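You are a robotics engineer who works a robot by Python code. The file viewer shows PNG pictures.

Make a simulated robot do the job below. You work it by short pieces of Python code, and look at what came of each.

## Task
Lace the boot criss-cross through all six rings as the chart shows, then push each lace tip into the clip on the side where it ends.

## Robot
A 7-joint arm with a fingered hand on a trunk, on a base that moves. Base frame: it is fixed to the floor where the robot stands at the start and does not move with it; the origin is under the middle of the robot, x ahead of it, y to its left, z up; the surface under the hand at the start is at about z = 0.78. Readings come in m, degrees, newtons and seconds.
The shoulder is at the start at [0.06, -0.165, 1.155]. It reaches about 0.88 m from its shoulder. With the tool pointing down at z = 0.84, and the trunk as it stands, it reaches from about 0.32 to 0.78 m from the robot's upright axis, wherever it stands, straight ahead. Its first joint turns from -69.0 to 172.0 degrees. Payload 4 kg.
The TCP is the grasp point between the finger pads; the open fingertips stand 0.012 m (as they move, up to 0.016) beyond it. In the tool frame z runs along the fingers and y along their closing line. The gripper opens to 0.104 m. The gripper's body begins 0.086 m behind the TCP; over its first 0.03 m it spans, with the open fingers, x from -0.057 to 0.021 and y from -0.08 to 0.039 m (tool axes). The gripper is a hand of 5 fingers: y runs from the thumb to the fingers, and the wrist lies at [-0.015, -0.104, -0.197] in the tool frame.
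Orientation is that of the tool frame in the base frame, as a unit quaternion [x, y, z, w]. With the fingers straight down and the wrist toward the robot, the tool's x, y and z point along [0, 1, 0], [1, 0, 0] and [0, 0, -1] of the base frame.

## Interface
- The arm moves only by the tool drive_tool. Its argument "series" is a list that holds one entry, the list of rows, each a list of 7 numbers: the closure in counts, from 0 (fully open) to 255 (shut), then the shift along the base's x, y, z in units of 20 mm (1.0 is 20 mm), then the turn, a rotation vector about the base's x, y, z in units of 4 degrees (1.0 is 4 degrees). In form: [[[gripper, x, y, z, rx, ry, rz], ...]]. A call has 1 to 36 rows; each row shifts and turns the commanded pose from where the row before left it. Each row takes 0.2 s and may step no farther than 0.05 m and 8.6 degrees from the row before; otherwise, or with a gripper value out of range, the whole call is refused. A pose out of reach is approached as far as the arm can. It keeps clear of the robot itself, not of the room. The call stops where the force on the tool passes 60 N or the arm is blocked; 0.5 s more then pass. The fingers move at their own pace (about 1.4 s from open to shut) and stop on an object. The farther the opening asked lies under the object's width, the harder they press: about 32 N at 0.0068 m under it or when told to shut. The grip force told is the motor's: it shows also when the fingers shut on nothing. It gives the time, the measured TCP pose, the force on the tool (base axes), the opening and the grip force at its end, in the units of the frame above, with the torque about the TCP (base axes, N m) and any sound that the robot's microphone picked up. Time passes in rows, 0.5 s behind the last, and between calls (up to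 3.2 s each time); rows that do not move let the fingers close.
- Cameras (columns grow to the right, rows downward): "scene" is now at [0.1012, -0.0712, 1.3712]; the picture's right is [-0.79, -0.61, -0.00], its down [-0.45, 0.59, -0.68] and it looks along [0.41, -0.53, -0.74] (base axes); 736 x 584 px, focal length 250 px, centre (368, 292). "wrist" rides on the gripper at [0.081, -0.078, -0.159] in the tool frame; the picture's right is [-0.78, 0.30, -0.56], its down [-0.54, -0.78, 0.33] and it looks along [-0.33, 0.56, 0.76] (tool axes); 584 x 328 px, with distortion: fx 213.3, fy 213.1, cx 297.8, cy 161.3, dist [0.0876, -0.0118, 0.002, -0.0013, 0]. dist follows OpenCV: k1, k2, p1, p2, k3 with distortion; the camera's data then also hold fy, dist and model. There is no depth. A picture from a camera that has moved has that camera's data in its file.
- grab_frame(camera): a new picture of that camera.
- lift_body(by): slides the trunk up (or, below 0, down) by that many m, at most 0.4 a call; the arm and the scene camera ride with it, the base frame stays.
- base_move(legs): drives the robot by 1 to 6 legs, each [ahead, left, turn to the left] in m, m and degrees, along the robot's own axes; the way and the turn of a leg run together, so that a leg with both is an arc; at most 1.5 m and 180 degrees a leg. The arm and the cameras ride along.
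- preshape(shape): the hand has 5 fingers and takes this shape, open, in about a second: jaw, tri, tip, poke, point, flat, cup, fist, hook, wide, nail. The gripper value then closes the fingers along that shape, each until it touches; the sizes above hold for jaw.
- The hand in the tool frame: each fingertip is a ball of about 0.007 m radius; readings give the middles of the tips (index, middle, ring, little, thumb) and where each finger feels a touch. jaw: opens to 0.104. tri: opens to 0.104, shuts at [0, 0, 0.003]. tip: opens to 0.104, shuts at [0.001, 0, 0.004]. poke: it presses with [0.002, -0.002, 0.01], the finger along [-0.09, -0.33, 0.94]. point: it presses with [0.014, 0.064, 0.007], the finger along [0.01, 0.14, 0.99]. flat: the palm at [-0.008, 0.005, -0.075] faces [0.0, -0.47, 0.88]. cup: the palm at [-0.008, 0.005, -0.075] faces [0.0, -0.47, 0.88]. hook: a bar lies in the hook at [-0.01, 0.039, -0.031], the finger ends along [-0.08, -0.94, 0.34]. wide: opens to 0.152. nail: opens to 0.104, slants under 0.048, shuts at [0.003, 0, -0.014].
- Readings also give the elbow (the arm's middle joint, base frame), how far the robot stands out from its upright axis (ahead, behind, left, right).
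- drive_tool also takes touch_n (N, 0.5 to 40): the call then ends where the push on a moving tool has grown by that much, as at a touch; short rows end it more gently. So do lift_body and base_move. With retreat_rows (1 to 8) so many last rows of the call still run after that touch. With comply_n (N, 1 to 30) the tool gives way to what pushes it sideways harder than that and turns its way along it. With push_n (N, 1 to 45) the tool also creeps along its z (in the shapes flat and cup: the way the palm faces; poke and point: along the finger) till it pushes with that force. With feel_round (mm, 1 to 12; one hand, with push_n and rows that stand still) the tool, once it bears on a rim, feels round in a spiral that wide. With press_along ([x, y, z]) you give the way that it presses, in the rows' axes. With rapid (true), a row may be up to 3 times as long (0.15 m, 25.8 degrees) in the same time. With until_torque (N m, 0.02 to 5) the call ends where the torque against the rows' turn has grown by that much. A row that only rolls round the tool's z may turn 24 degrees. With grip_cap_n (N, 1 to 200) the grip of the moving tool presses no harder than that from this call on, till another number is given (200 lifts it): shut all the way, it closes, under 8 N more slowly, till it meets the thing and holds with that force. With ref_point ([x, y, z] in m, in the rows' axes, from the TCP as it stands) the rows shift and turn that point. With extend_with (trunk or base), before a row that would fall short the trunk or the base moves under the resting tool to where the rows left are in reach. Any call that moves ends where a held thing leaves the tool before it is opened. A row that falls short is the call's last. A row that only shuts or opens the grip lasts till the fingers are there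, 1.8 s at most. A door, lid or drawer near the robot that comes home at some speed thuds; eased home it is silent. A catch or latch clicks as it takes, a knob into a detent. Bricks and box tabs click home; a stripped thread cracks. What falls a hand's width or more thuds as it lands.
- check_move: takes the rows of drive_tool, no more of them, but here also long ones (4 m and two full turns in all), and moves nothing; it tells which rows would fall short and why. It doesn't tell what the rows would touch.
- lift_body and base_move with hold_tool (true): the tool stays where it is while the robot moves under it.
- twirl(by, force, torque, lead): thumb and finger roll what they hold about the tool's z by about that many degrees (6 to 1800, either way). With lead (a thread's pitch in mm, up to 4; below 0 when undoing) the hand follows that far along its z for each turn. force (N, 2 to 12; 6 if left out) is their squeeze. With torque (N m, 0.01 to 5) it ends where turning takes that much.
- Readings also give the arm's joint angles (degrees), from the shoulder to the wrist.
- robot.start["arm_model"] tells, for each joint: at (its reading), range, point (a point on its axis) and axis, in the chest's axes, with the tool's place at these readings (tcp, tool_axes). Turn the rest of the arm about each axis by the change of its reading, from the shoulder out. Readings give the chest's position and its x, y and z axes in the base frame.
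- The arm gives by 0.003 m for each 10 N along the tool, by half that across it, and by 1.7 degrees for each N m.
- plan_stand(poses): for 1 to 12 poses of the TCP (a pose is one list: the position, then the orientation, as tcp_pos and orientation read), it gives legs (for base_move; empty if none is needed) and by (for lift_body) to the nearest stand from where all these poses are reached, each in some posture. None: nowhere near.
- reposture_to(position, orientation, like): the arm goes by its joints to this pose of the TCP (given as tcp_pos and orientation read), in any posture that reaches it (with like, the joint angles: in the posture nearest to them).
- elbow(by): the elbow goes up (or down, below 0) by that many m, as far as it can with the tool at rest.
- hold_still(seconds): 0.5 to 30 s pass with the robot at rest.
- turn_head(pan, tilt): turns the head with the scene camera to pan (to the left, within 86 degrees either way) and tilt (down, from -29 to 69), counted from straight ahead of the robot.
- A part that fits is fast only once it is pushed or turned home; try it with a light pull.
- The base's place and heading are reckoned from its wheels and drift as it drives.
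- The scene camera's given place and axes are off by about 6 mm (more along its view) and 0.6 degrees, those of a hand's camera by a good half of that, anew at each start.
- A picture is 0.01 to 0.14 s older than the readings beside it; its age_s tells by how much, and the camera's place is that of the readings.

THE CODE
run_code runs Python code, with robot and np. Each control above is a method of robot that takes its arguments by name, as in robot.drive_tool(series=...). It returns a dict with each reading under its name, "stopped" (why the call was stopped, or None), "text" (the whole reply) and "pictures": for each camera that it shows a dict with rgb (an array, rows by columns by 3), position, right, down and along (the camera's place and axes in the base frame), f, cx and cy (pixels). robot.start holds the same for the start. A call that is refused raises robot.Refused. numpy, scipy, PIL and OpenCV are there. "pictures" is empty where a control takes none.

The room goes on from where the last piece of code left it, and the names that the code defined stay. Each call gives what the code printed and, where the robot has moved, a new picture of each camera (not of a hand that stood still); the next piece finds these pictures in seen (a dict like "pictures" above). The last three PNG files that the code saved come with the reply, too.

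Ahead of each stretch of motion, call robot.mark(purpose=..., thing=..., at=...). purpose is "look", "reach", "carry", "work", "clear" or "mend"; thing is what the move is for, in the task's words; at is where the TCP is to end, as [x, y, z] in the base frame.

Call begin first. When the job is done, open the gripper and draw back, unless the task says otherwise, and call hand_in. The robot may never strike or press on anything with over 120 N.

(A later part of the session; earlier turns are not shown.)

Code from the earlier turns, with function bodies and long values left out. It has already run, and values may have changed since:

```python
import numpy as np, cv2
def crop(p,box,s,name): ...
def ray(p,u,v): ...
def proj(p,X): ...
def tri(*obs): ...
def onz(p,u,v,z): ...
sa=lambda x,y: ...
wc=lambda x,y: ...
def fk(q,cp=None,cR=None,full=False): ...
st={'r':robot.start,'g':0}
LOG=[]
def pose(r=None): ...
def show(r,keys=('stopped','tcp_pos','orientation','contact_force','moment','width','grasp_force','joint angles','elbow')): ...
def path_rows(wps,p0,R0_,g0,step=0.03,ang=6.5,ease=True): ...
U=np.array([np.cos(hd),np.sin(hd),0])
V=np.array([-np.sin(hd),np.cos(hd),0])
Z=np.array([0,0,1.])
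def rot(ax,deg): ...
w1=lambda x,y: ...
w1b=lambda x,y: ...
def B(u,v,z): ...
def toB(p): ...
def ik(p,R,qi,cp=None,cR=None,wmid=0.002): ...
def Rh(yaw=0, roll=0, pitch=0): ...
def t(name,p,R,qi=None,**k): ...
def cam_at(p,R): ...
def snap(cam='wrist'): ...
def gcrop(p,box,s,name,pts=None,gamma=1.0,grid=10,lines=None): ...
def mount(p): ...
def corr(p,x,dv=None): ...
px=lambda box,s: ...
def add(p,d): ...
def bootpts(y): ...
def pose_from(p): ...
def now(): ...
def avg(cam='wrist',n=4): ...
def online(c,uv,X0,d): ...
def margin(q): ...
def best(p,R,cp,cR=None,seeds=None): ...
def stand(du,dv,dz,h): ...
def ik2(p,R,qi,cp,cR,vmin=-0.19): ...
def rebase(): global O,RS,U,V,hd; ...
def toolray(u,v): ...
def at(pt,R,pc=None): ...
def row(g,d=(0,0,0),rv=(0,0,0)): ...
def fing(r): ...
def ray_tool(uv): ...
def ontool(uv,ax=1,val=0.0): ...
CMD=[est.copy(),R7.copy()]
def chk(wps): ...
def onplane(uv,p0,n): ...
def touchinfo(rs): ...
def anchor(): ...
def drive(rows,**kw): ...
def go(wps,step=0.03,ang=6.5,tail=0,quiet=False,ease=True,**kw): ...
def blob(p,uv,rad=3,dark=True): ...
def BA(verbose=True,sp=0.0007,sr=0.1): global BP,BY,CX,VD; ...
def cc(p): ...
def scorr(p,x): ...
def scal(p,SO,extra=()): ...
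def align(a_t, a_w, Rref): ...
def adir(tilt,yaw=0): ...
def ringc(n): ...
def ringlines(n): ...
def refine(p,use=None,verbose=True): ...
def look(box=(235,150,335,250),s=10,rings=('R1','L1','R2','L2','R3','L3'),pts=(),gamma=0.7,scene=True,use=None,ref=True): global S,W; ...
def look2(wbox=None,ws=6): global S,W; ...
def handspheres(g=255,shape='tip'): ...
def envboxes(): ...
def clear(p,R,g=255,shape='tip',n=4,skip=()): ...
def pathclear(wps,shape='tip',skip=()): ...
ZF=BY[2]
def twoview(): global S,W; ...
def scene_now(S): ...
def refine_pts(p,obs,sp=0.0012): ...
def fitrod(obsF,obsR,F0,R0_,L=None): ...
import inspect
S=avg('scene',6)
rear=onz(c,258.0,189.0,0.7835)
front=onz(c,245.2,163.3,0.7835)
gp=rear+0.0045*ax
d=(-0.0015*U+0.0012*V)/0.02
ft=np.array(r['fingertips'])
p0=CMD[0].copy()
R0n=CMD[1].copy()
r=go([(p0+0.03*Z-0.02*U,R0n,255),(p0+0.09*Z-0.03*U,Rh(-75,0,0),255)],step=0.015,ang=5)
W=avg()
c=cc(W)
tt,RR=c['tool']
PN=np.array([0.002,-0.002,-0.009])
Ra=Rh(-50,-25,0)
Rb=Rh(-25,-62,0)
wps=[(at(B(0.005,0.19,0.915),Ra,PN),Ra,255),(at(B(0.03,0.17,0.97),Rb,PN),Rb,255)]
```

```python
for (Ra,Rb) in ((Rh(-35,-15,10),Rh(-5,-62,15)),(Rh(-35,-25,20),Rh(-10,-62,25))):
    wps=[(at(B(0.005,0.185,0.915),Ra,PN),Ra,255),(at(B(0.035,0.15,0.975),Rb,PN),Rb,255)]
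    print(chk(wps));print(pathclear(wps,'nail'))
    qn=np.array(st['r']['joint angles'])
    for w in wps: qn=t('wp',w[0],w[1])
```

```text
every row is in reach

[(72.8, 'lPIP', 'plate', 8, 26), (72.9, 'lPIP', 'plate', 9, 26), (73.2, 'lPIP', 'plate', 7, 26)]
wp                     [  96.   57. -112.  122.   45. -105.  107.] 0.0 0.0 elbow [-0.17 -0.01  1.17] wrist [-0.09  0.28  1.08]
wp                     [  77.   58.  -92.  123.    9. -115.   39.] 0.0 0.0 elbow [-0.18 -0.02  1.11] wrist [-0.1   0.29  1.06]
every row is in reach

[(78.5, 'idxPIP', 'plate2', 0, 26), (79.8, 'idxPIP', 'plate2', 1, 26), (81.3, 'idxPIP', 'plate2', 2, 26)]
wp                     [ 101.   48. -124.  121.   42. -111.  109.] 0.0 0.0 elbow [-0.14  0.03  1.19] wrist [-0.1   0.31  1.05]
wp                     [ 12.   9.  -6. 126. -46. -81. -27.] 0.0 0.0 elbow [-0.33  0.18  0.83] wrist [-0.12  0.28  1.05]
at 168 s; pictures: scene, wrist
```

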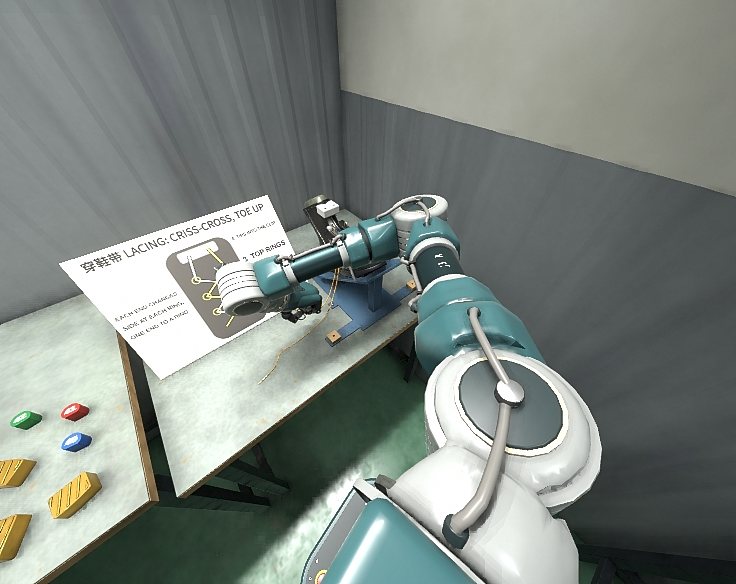

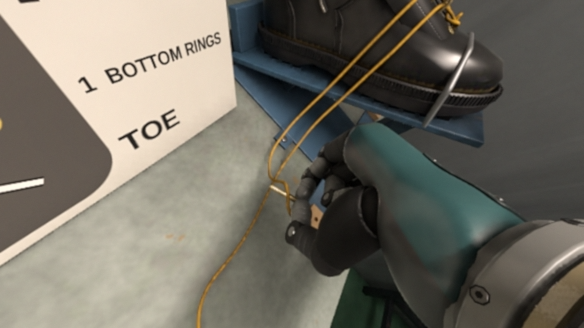

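```python
Ra,Rb=Rh(-38,-18,8),Rh(-5,-60,12)
wps=[(at(B(0.008,0.185,0.915),Ra,PN),Ra,255),(at(B(0.038,0.15,0.975),Rb,PN),Rb,255)]
robot.mark(purpose='carry',thing='left lace tip, to middle left ring',at=list(map(float,wps[-1][0])))
r=go(wps,step=0.025,ang=6)
print(r.get('touch'),r['fingertips'][0],r['fingertips'][4])
W=avg();c=cc(W);tt,RR=c['tool']
gcrop(W,(235,140,355,260),8,'a.png',gamma=0.7,grid=5)
```

```text
{'stopped': None, 'tcp_pos': [0.5018, -0.3398, 0.9709], 'orientation': [0.665, 0.55, -0.348, 0.367], 'contact_force': [-0.5, -0.1, 0.1], 'moment': [0.0, 0.02, -0.04], 'width': 0.0001, 'grasp_force': 5.0, 'joint angles': [110.4, 49.9, -130.3, 122.2, 31.6, -107.8, 62.0], 'elbow': [0.282, -0.4143, 1.2199]}
{'touch': [[0.0014, -0.0003, -0.0089], None, None, None, [0.0032, -0.0036, -0.0086]], "joints allow a turn about the tool's z of": [20.0, -180.0]}
reading-cmd mm [-0.9 -2.1 -1.6] at [0.0411 0.1414 0.9725]
[[0.0014, -0.0003, -0.0089], None, None, None, [0.0032, -0.0036, -0.0086]] [0.0034, 0.0051, -0.0134] [0.0031, -0.0098, -0.0149]
at 172 s; pictures: scene, wrist, a.png
```

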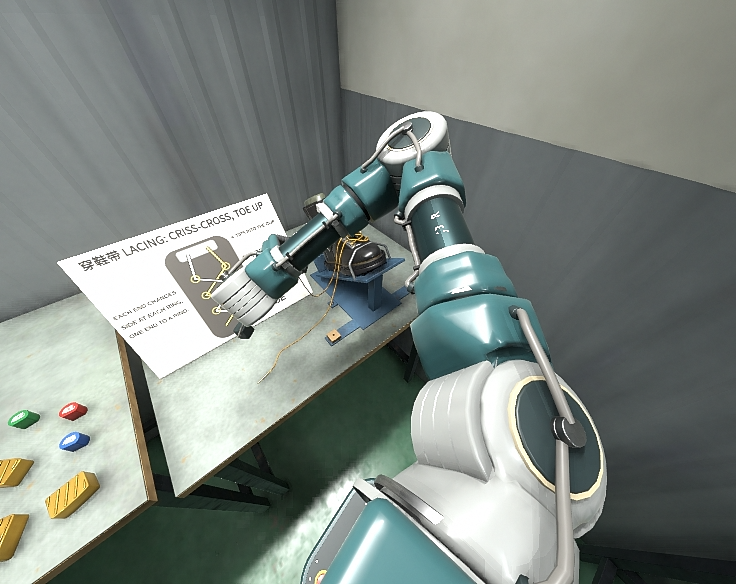

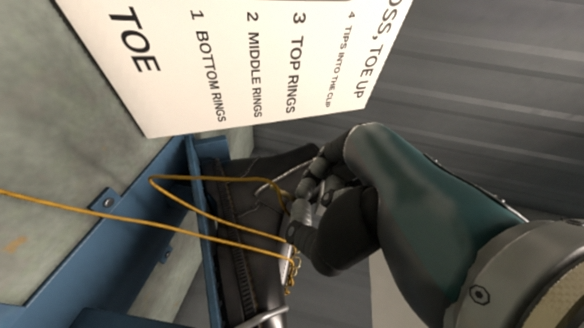

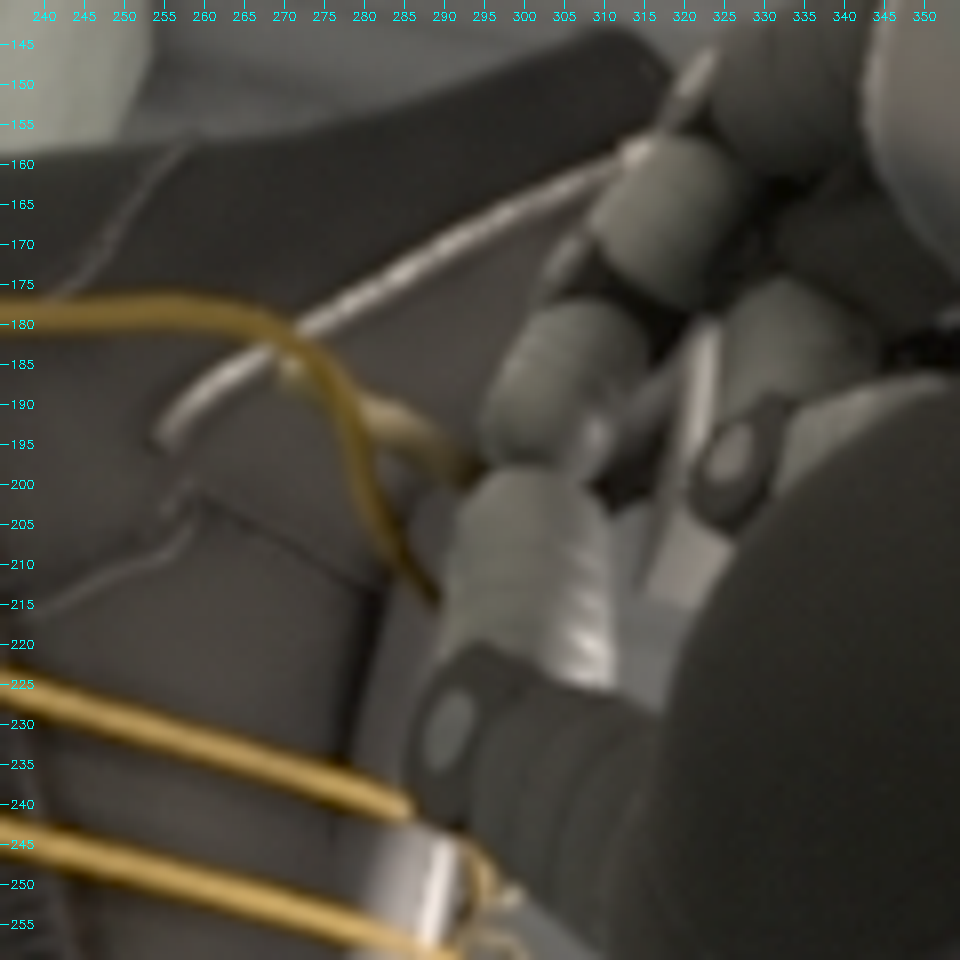

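```python
Rb=Rh(3,-88,14)
wps=[(at(B(0.042,0.115,1.005),Rb,PN),Rb,255)]
print(chk(wps),pathclear(wps,'nail'))
robot.mark(purpose='carry',thing='left lace tip, to middle left ring',at=list(map(float,wps[-1][0])))
r=go(wps,step=0.02,ang=6)
print(r.get('touch'),r['fingertips'][0],r['fingertips'][4])
W=avg();c=cc(W);tt,RR=c['tool']
gcrop(W,(235,140,355,260),8,'a.png',gamma=0.7,grid=5)
```

```text
every row is in reach
 [(63.9, 'thIP', 'plate', 7, 8), (66.3, 'thIP', 'plate', 6, 8), (69.0, 'thIP', 'plate', 5, 8)]
{'stopped': None, 'tcp_pos': [0.5001, -0.374, 1.0073], 'orientation': [0.494, 0.525, -0.469, 0.51], 'contact_force': [-0.2, 0.1, 0.2], 'moment': [-0.02, -0.01, 0.02], 'width': 0.0001, 'grasp_force': 5.4, 'joint angles': [107.8, 52.4, -137.1, 124.4, 7.9, -113.5, 38.9], 'elbow': [0.2702, -0.4262, 1.2049]}
{'touch': [[0.002, -0.0009, -0.0093], None, None, None, [0.0032, -0.004, -0.009]], "joints allow a turn about the tool's z of": [0.0, -150.0]}
reading-cmd mm [-0.4 -1.4  0.6] at [0.0465 0.1069 1.0067]
[[0.002, -0.0009, -0.0093], None, None, None, [0.0032, -0.004, -0.009]] [0.0034, 0.0051, -0.0134] [0.0031, -0.0098, -0.0149]
at 175 s; pictures: scene, wrist, a.png
```

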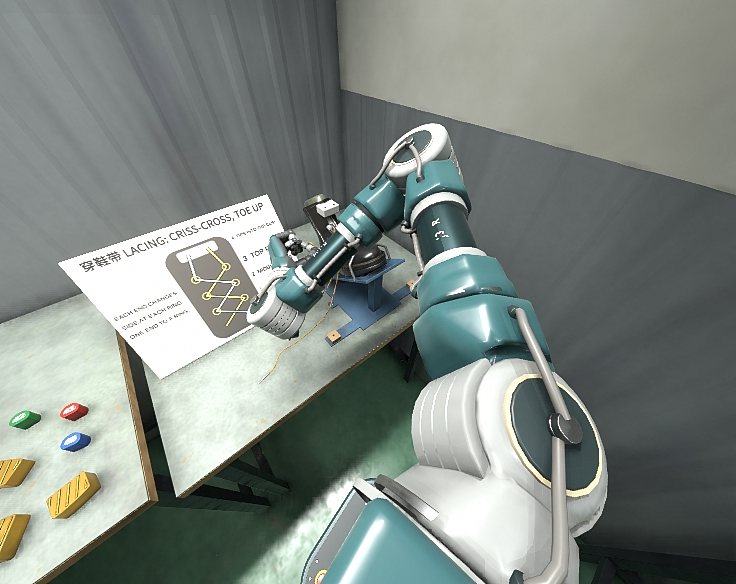

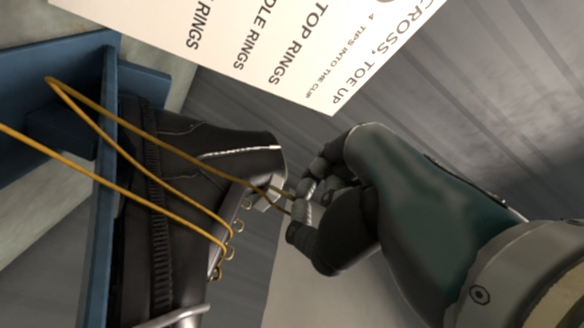

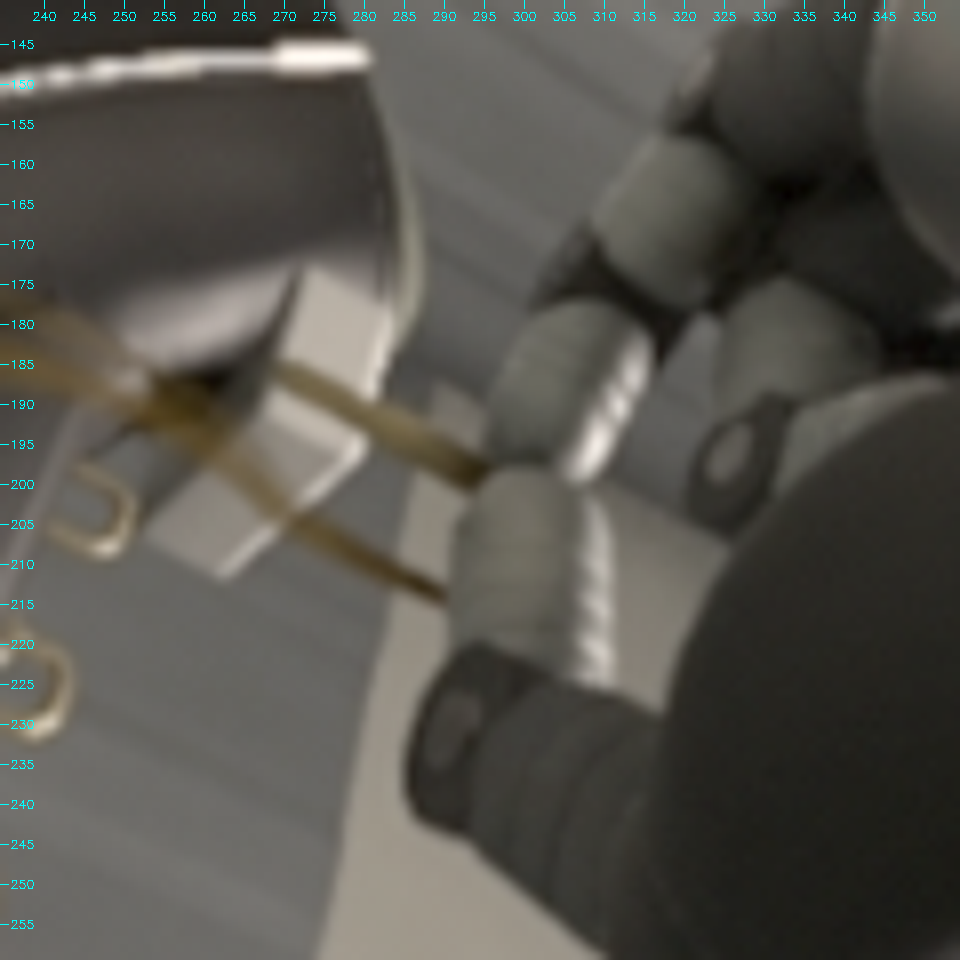

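```python
gcrop(W,(260,165,320,245),12,'a.png',gamma=0.7,grid=5)
for z in (-0.011,-0.009,-0.007):
    f=ontool((269.0,185.4),2,z);m=ontool((293,198.6),2,z);print(z,f,m,np.degrees(np.arctan2(f[1]-m[1],f[0]-m[0])))
for x in (0.009,0.012,0.015): print(x,'thumb cap',ontool((290.7,230.8),0,x),'idx cap',ontool((305,172.5),0,x),'idx pip cap',ontool((321,150),0,x))
print(touchinfo(LOG[-4:]))
```

```text
-0.011 [ 0.0333 -0.0043 -0.011 ] [ 0.0097 -0.0033 -0.011 ] -2.3097300780217793
-0.009 [ 0.0327 -0.0033 -0.009 ] [ 0.0087 -0.0024 -0.009 ] -2.309730078021803
-0.007 [ 0.032  -0.0023 -0.007 ] [ 0.0077 -0.0014 -0.007 ] -2.309730078021792
0.009 thumb cap [ 0.009  -0.0315 -0.0232] idx cap [ 0.009   0.0223 -0.0149] idx pip cap [ 0.009   0.0413 -0.03  ]
0.012 thumb cap [ 0.012  -0.0334 -0.0288] idx cap [ 0.012   0.0183 -0.0208] idx pip cap [ 0.012   0.0364 -0.0354]
0.015 thumb cap [ 0.015  -0.0352 -0.0344] idx cap [ 0.015   0.0142 -0.0268] idx pip cap [ 0.015   0.0315 -0.0407]
(array([ 0.0023, -0.0021, -0.009 ]), array([-0.0957,  0.9954,  0.    ]), np.float64(0.003917987365982693))
at 175 s; pictures: a.png
```

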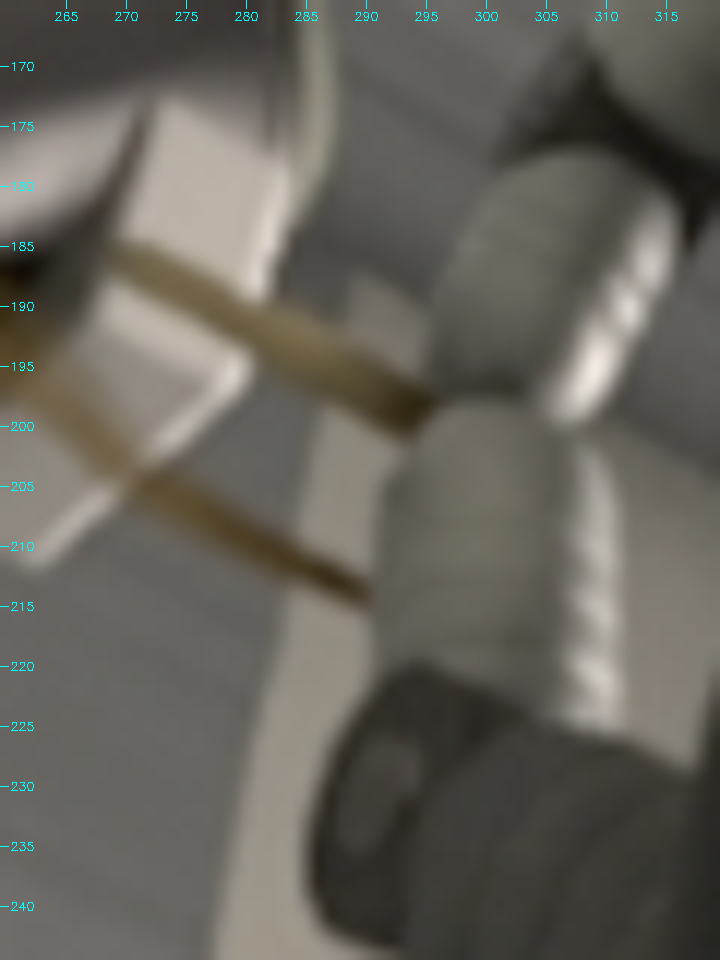

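```python
GN=np.array([0.0023,-0.0021,-0.009]);FN=np.array([0.0327,-0.0033,-0.009])
_hs=handspheres
def handspheres(g=255,shape='tip'):
    if shape=='tip': return _hs(g,'tip')
    yi=0.0075+max(0,(250-g))/255*0.058
    S_=[(0.003,yi-0.0023,-0.0135,0.0063,'idx'),(0.003,-yi-0.0023,-0.0148,0.0073,'thumb'),(0.003,yi+0.005,-0.016,0.007,'idx2'),(0.003,yi+0.012,-0.0195,0.008,'idxDIP'),(0.003,0.8*yi+0.021,-0.027,0.009,'idx3'),(0.003,0.6*yi+0.032,-0.035,0.010,'idxPIP'),
        (0.002,-yi-0.010,-0.019,0.008,'th2'),(0.002,-yi-0.018,-0.023,0.009,'th3'),(0.002,-yi-0.025,-0.027,0.011,'thIP')]
    return S_+_hs(g,'tip')[6:]
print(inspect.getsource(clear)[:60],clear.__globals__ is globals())
def npose(front,tilt,yaw=0,pitch=0):
    R=align(FN-GN,adir(tilt,yaw),Rh(yaw,-tilt,pitch));return at(front,R,FN),R
uc=toB(ringc('L2'))[0];print(toB(ringc('L2')))
for v,z,ti in ((0.010,0.011,18),(0.017,0.006,18),(0.024,0.004,17),(0.032,0.0025,14),(0.040,0.001,12)):
    p,R=npose(B(uc,v,ZF+z),ti);print(v,toB(p+R@GN)-[0,0,ZF],[(float(a),b,c_) for a,b,c_ in clear(p,R,255,'nail',3)])
p3,R3=npose(B(uc,0.010,ZF+0.012),18)
Ra=Rh(3,-52,10);Rb=Rh(2,-22,2)
wps=[(at(B(0.050,0.06,1.045),Ra,GN),Ra,255),(at(B(0.055,-0.012,1.032),Rb,GN),Rb,255),(p3,R3,255)]
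print(chk(wps),pathclear(wps,'nail'))
```

```text
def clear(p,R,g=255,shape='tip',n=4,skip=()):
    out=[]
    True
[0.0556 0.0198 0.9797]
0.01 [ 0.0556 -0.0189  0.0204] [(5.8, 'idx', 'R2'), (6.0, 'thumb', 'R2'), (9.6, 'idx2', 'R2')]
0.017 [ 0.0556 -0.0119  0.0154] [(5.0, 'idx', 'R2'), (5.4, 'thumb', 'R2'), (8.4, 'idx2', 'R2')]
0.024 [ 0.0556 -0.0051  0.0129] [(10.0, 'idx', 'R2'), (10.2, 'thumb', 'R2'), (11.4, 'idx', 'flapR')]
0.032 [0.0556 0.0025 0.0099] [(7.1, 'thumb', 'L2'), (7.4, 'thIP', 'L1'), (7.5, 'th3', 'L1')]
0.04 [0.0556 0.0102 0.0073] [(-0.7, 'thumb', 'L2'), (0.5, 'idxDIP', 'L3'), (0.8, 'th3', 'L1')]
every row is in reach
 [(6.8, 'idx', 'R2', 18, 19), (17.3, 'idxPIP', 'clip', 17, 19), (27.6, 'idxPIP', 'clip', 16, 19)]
at 176 s; pictures: scene, wrist
```

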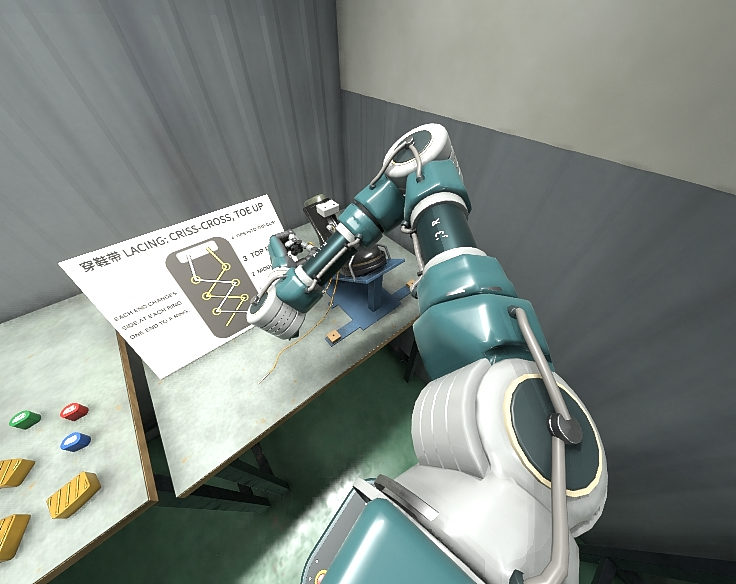

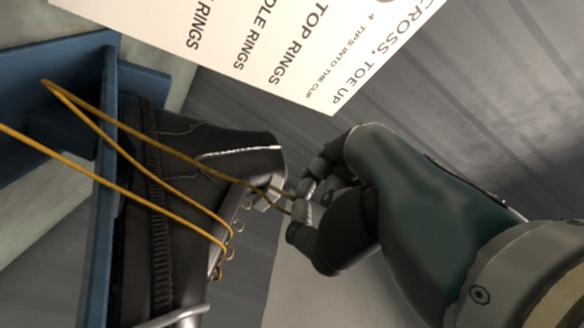

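```python
p3,R3=npose(B(uc-0.001,0.011,ZF+0.024),19)
wps=[(at(B(0.050,0.06,1.04),Ra,GN),Ra,255),(at(B(0.053,0.005,1.032),Rh(2,-28,3),GN),Rh(2,-28,3),255),(p3,R3,255)]
print(pathclear(wps,'nail'))
robot.mark(purpose='carry',thing='left lace tip, to middle left ring',at=list(map(float,p3)))
r=go(wps,step=0.02,ang=6)
print(r.get('touch'))
c=look(box=(235,140,355,260),s=8)
```

```text
[(16.4, 'idxPIP', 'clip', 18, 19), (20.9, 'idxPIP', 'clip', 17, 19), (26.0, 'idxPIP', 'clip', 16, 19)]
{'stopped': None, 'tcp_pos': [0.4809, -0.5022, 1.0022], 'orientation': [0.783, 0.6, -0.128, 0.105], 'contact_force': [0.6, 0.7, -0.2], 'moment': [0.0, 0.0, 0.01], 'width': 0.0001, 'grasp_force': 4.8, 'joint angles': [114.6, 89.4, -107.2, 108.0, 57.1, -74.4, 30.1], 'elbow': [0.0828, -0.5035, 1.1551]}
{'touch': [[0.0022, 0.0001, -0.0089], None, None, None, [0.0033, -0.0036, -0.0096]], "joints allow a turn about the tool's z of": [150.0, -180.0]}
reading-cmd mm [-0.9 -0.7 -3.7] at [ 0.0566 -0.0229  1.0059]
[[0.0022, 0.0001, -0.0089], None, None, None, [0.0033, -0.0036, -0.0096]]
view shift uvz mm [-1.2  0.2 -1.7] holes 2
cam-cmd (u,v,z) mm [-0.6 -0.2 -3.6] pinch [ 0.0562 -0.0238  0.9992]
at 179 s; pictures: scene, wrist, a.png, c.png
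```

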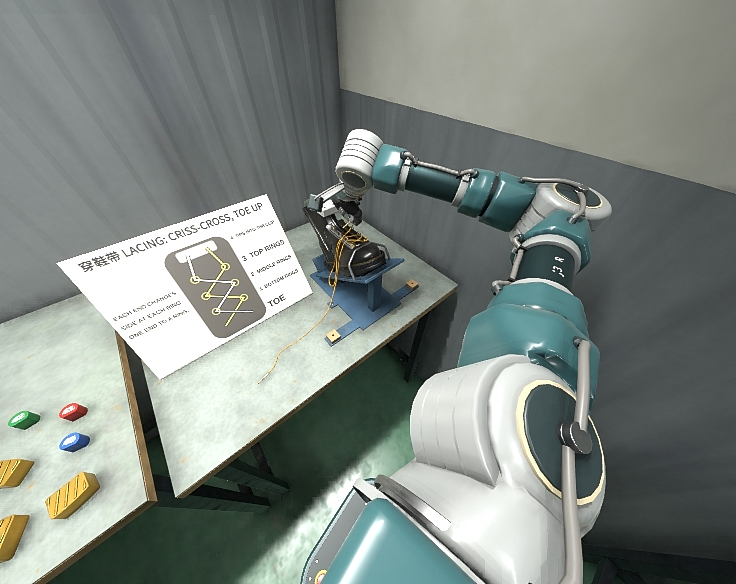

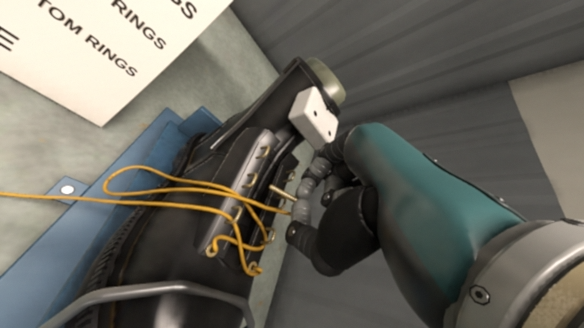

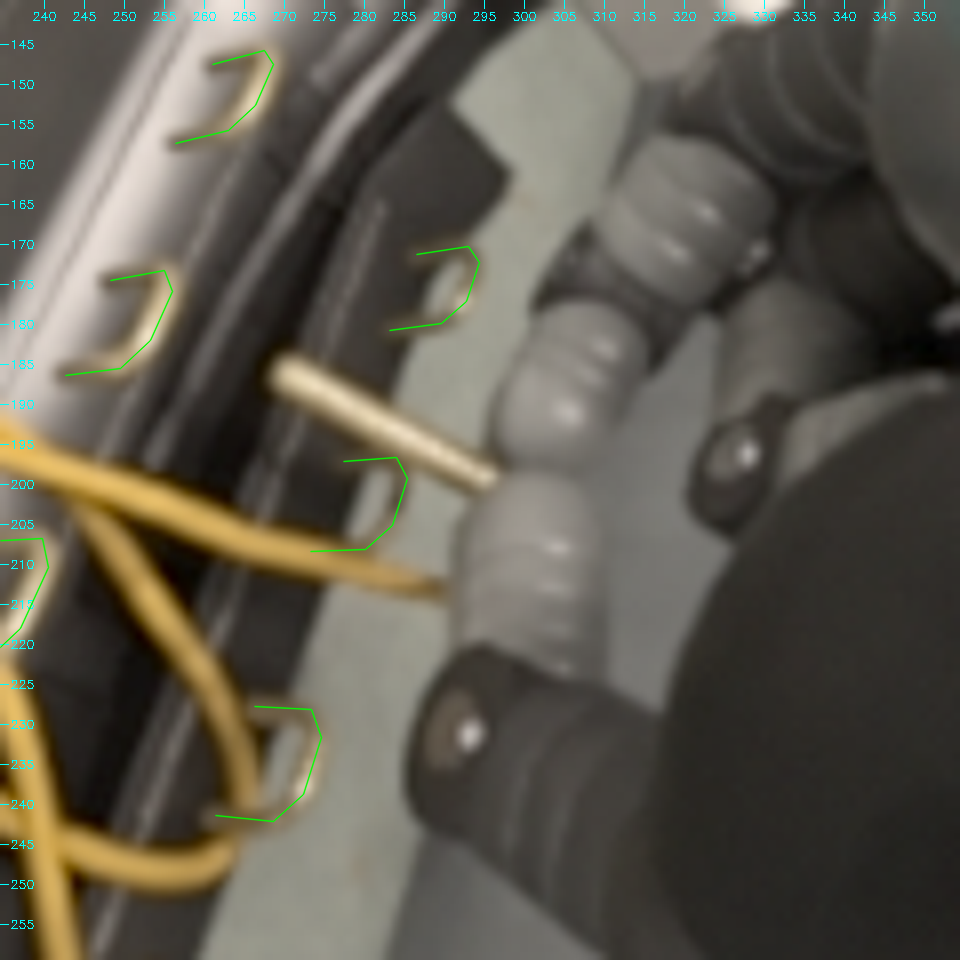

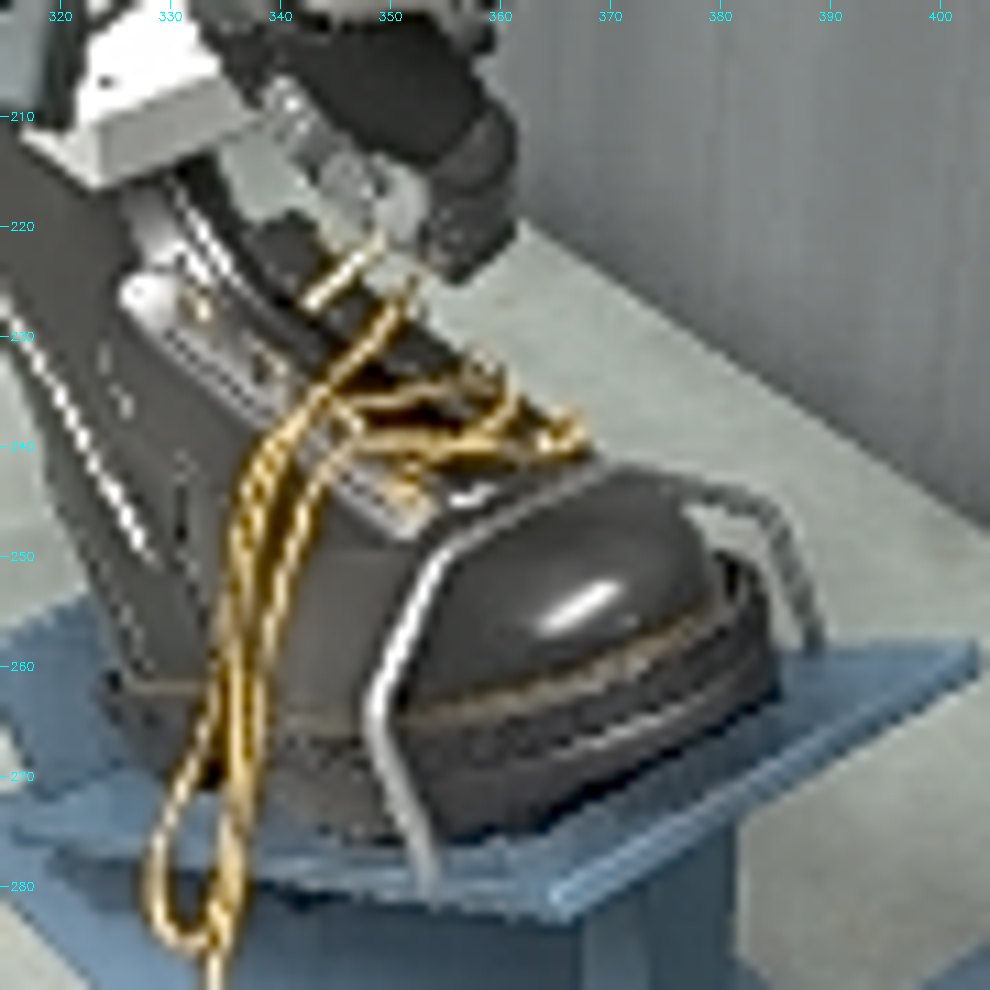

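```python
sc=scene_now(S);tt,RR=c['tool']
gcrop(S,(330,210,365,245),28,'c.png',gamma=0.8,grid=5,pts=proj(sc,np.array([tt+RR@FN,tt+RR@GN])),lines=[proj(sc,ringlines(n)) for n in ('L2','L3','R1','L1')])
gcrop(W,(235,160,305,215),14,'a.png',gamma=0.8,grid=5,pts=proj(c,np.array([tt+RR@FN,tt+RR@GN])))
print('front',toB(tt+RR@FN)-[0,0,ZF])
X,res=tri((c,269.0,185.4),(sc,342.4,227.5));print(toB(X)-[0,0,ZF],res,RR.T@(X-tt))
```

```text
scene shift [ 0.7372 -0.6023]
front [0.054  0.0108 0.0202]
[0.0541 0.011  0.0199] [0.0004, 0.0004] [ 0.0329 -0.0032 -0.0087]
at 179 s; pictures: c.png, a.png
```

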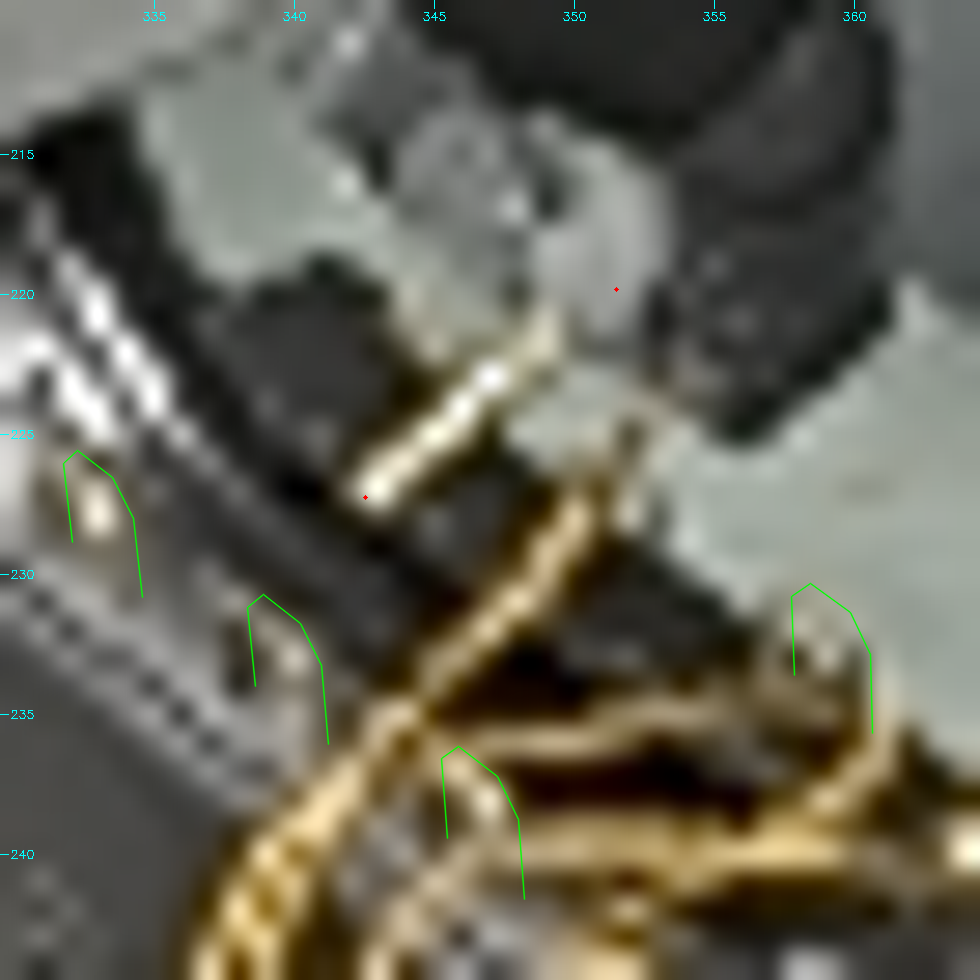

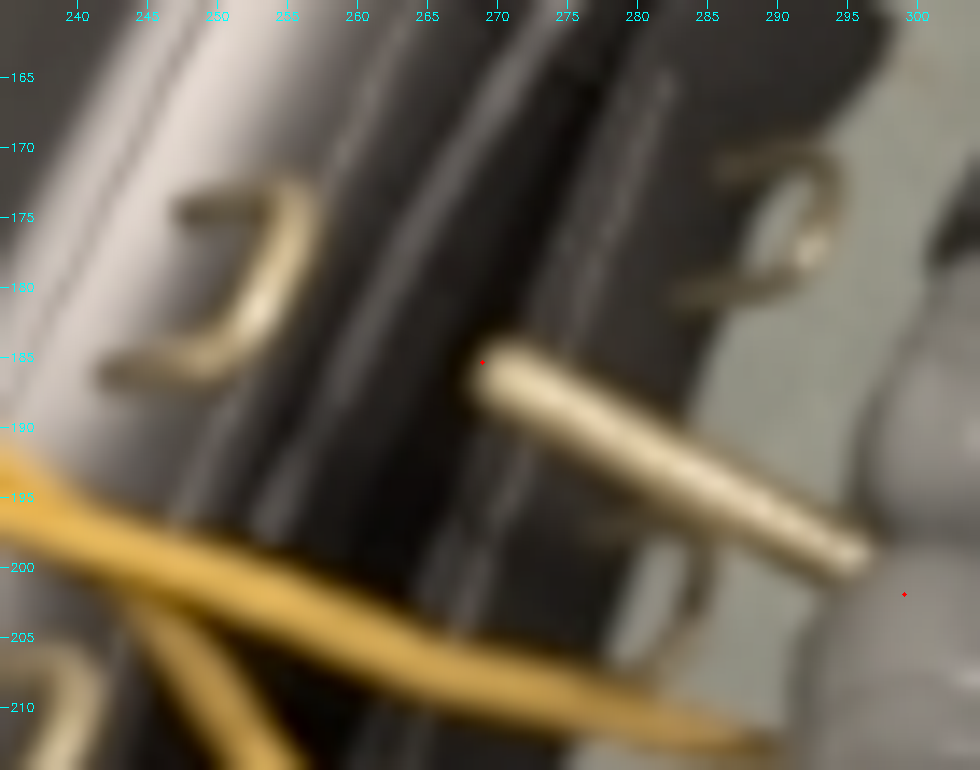

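```python
off=-0.0006*U-0.003*Z
pa,Ra=npose(B(uc,0.012,ZF+0.010),19);pb,Rb=npose(B(uc,0.016,ZF+0.006),18.5)
robot.mark(purpose='work',thing='left lace tip, through middle left ring',at=list(map(float,pb)))
r=go([(pa-off,Ra,255),(pb-off,Rb,255)],step=0.005)
print(r.get('touch'))
c=look(box=(240,160,320,230),s=12,scene=False)
tt,RR=c['tool'];print('front',toB(tt+RR@FN)-[0,0,ZF],'grip',toB(tt+RR@GN)-[0,0,ZF])
```

```text
{'stopped': None, 'tcp_pos': [0.4845, -0.4985, 0.9885], 'orientation': [0.784, 0.6, -0.126, 0.1], 'contact_force': [0.1, 0.2, -0.9], 'moment': [0.02, -0.02, 0.01], 'width': 0.0001, 'grasp_force': 4.7, 'joint angles': [112.9, 89.1, -108.0, 108.1, 56.6, -72.4, 32.0], 'elbow': [0.0861, -0.5045, 1.158]}
{'touch': [[0.0016, -0.0003, -0.0095], None, None, None, [0.0021, -0.0042, -0.0092]], "joints allow a turn about the tool's z of": [150.0, -180.0]}
reading-cmd mm [ 0.  -1.5 -2.1] at [ 0.0582 -0.018   0.9906]
[[0.0016, -0.0003, -0.0095], None, None, None, [0.0021, -0.0042, -0.0092]]
view shift uvz mm [-1.5 -0.1 -0.5] holes 1
cam-cmd (u,v,z) mm [-0.3 -0.2 -3.2] pinch [ 0.0581 -0.0187  0.9843]
front [0.0559 0.0158 0.0058] grip [ 0.0559 -0.013   0.0154]
at 181 s; pictures: scene, wrist, a.png
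```

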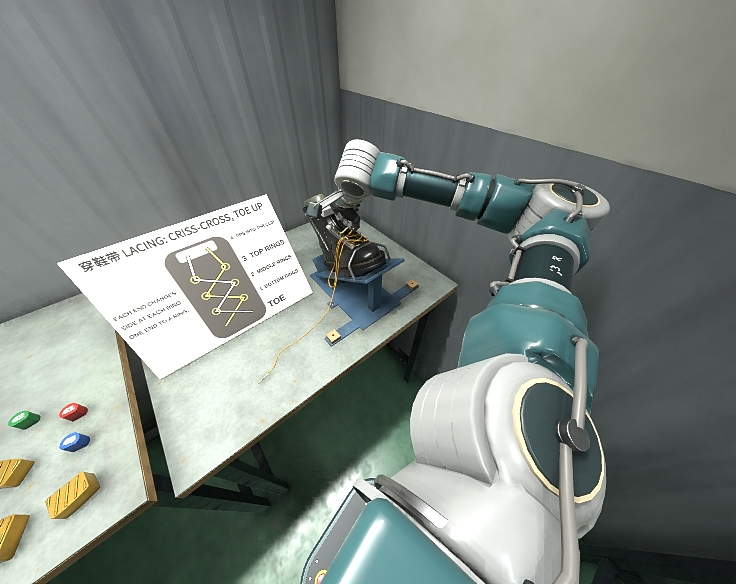

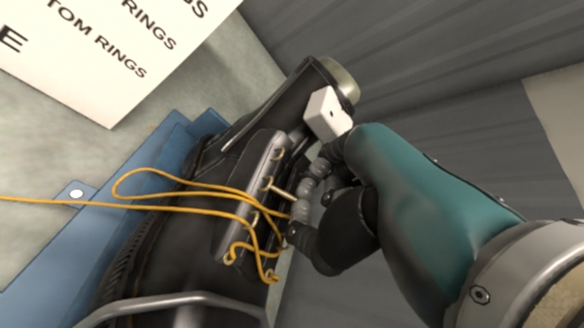

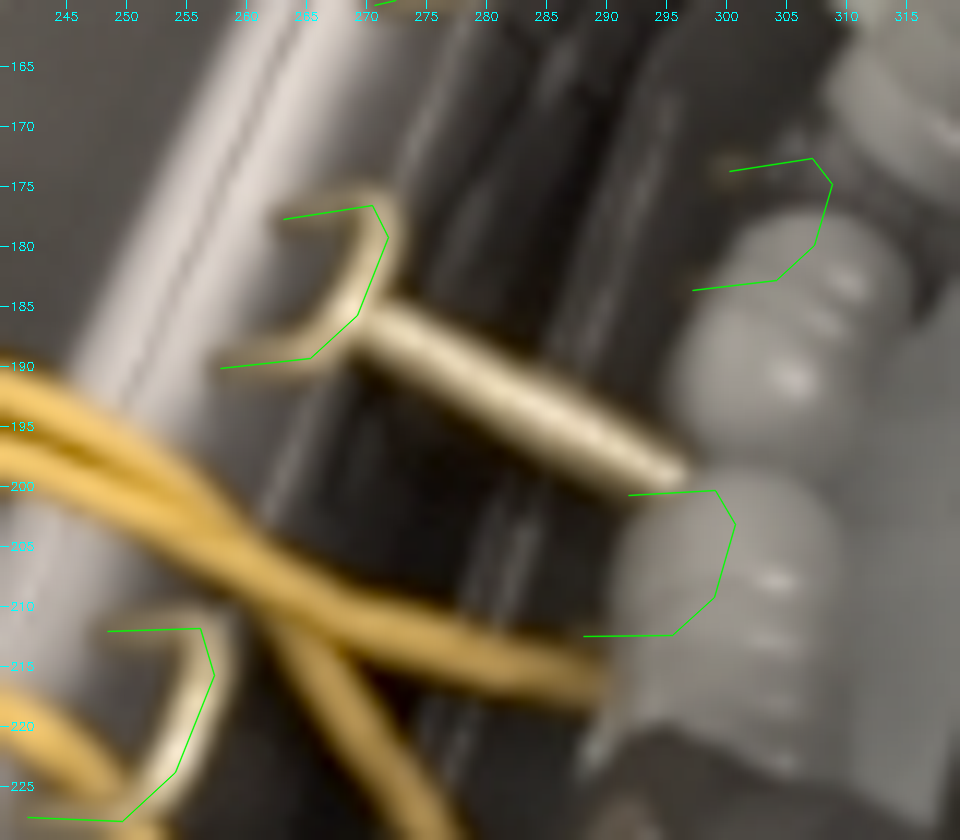

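```python
off=-0.0003*U-0.003*Z
wps=[]
for v,z,ti,du,pi in ((0.024,0.0042,17,0.0003,0),(0.032,0.003,14.5,0.0008,-1.5),(0.037,0.002,13.5,0.001,-3)):
    p,R=npose(B(uc+du,v,ZF+z),ti,0,pi);wps.append((p-off,R,255))
r=go(wps,step=0.004)
print(r.get('touch'),r['contact_force'])
c=look(box=(240,160,320,230),s=12,scene=False)
tt,RR=c['tool'];print('front',toB(tt+RR@FN)-[0,0,ZF],'grip',toB(tt+RR@GN)-[0,0,ZF]);print(clear(tt,RR,255,'nail'))
```

```text
{'stopped': None, 'tcp_pos': [0.4902, -0.4787, 0.9806], 'orientation': [0.79, 0.601, -0.108, 0.055], 'contact_force': [0.4, 0.5, 0.3], 'moment': [-0.03, 0.0, 0.01], 'width': 0.0001, 'grasp_force': 5.1, 'joint angles': [112.1, 87.0, -107.6, 106.3, 61.9, -72.5, 33.8], 'elbow': [0.0964, -0.5031, 1.1584]}
{'touch': [[0.0008, -0.0003, -0.0096], None, None, None, [0.0006, -0.005, -0.0098]], "joints allow a turn about the tool's z of": [150.0, -170.0]}
reading-cmd mm [ 0.9 -2.1 -2.9] at [0.0584 0.003  0.9835]
[[0.0008, -0.0003, -0.0096], None, None, None, [0.0006, -0.005, -0.0098]] [0.4, 0.5, 0.3]
view shift uvz mm [ 0.2  0.7 -0.5] holes 0
cam-cmd (u,v,z) mm [ 0.2 -0.6 -2.1] pinch [0.0587 0.002  0.9783]
front [0.0572 0.0364 0.0028] grip [0.0571 0.0068 0.01  ]
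[(np.float64(2.9), 'thumb', 'L2'), (np.float64(4.1), 'idxDIP', 'L3'), (np.float64(4.8), 'idx', 'L2'), (np.float64(5.6), 'th3', 'L1')]
at 183 s; pictures: scene, wrist, a.png
```

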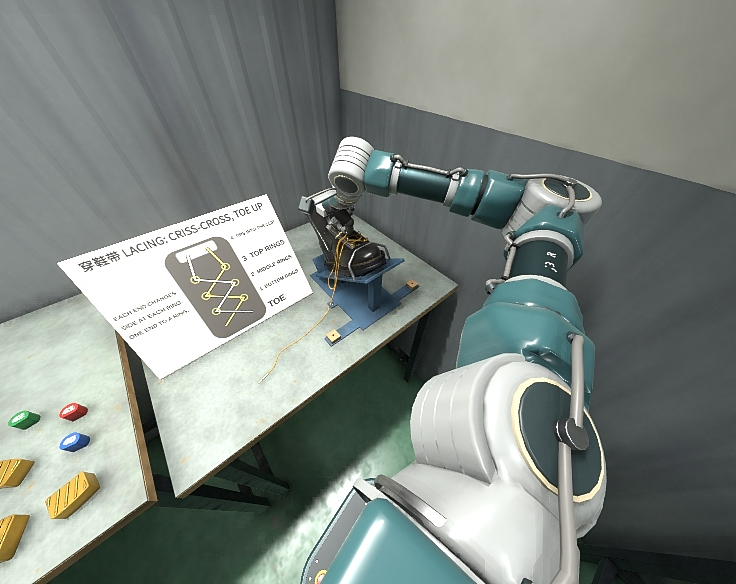

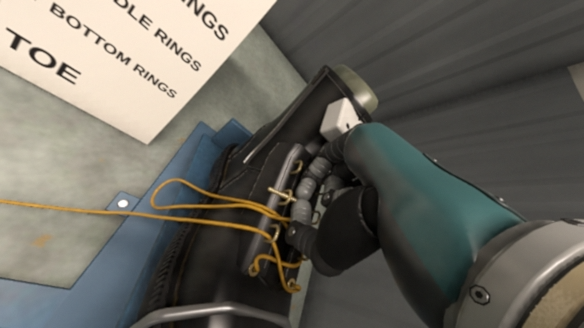

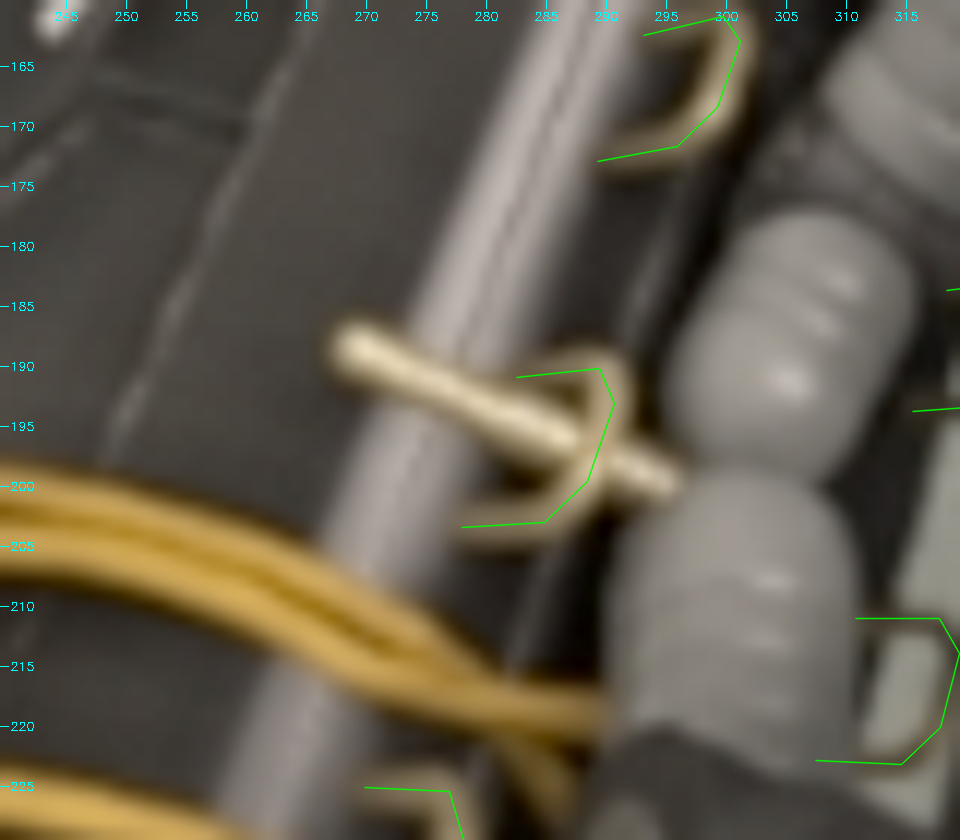

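```python
p,R=npose(B(uc+0.001,0.0425,ZF+0.001),11.5,0,-3)
off=0.0002*U-0.0006*V-0.0021*Z
r=go([(p-off,R,255)],step=0.002,touch_n=2.2)
print(r.get('touch'),r['contact_force'])
c=look(box=(240,160,320,230),s=12,scene=True)
tt,RR=c['tool'];print('front',toB(tt+RR@FN)-[0,0,ZF],'grip',toB(tt+RR@GN)-[0,0,ZF]);print(clear(tt,RR,255,'nail'))
```

```text
{'stopped': "stopped in row 5: the force on the tool changed by as much as was asked; the commanded pose now lies on the row's line, as far along as the tool got", 'tcp_pos': [0.4899, -0.4742, 0.9802], 'orientation': [0.792, 0.602, -0.096, 0.045], 'contact_force': [-0.2, -2.3, 0.5], 'moment': [0.08, 0.02, 0.01], 'width': 0.0001, 'grasp_force': 4.1, 'joint angles': [111.9, 87.2, -107.3, 106.4, 63.2, -71.9, 34.4], 'elbow': [0.0944, -0.5071, 1.1591]}
{'touch': [[0.0044, 0.0007, -0.0101], None, None, None, [0.0038, -0.0046, -0.0109]], "joints allow a turn about the tool's z of": [150.0, -170.0], 'stopped in row 5': "the force on the tool changed by as much as was asked; the commanded pose now lies on the row's line, as far along as the tool got"}
reading-cmd mm [ 0.1 -0.5  0.6] at [0.0583 0.006  0.9796]
[[0.0044, 0.0007, -0.0101], None, None, None, [0.0038, -0.0046, -0.0109]] [-0.2, -2.3, 0.5]
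view shift uvz mm [-0.2 -0.6  0.2] holes 0
cam-cmd (u,v,z) mm [-0.4 -0.1 -0.4] pinch [0.0579 0.0057 0.9761]
front [0.0565 0.0399 0.0017] grip [0.0564 0.0102 0.008 ]
[(np.float64(-0.7), 'thumb', 'L2'), (np.float64(0.5), 'idxDIP', 'L3'), (np.float64(1.5), 'idx', 'L2'), (np.float64(2.4), 'th3', 'L1')]
at 184 s; pictures: scene, wrist, a.png, c.png
```

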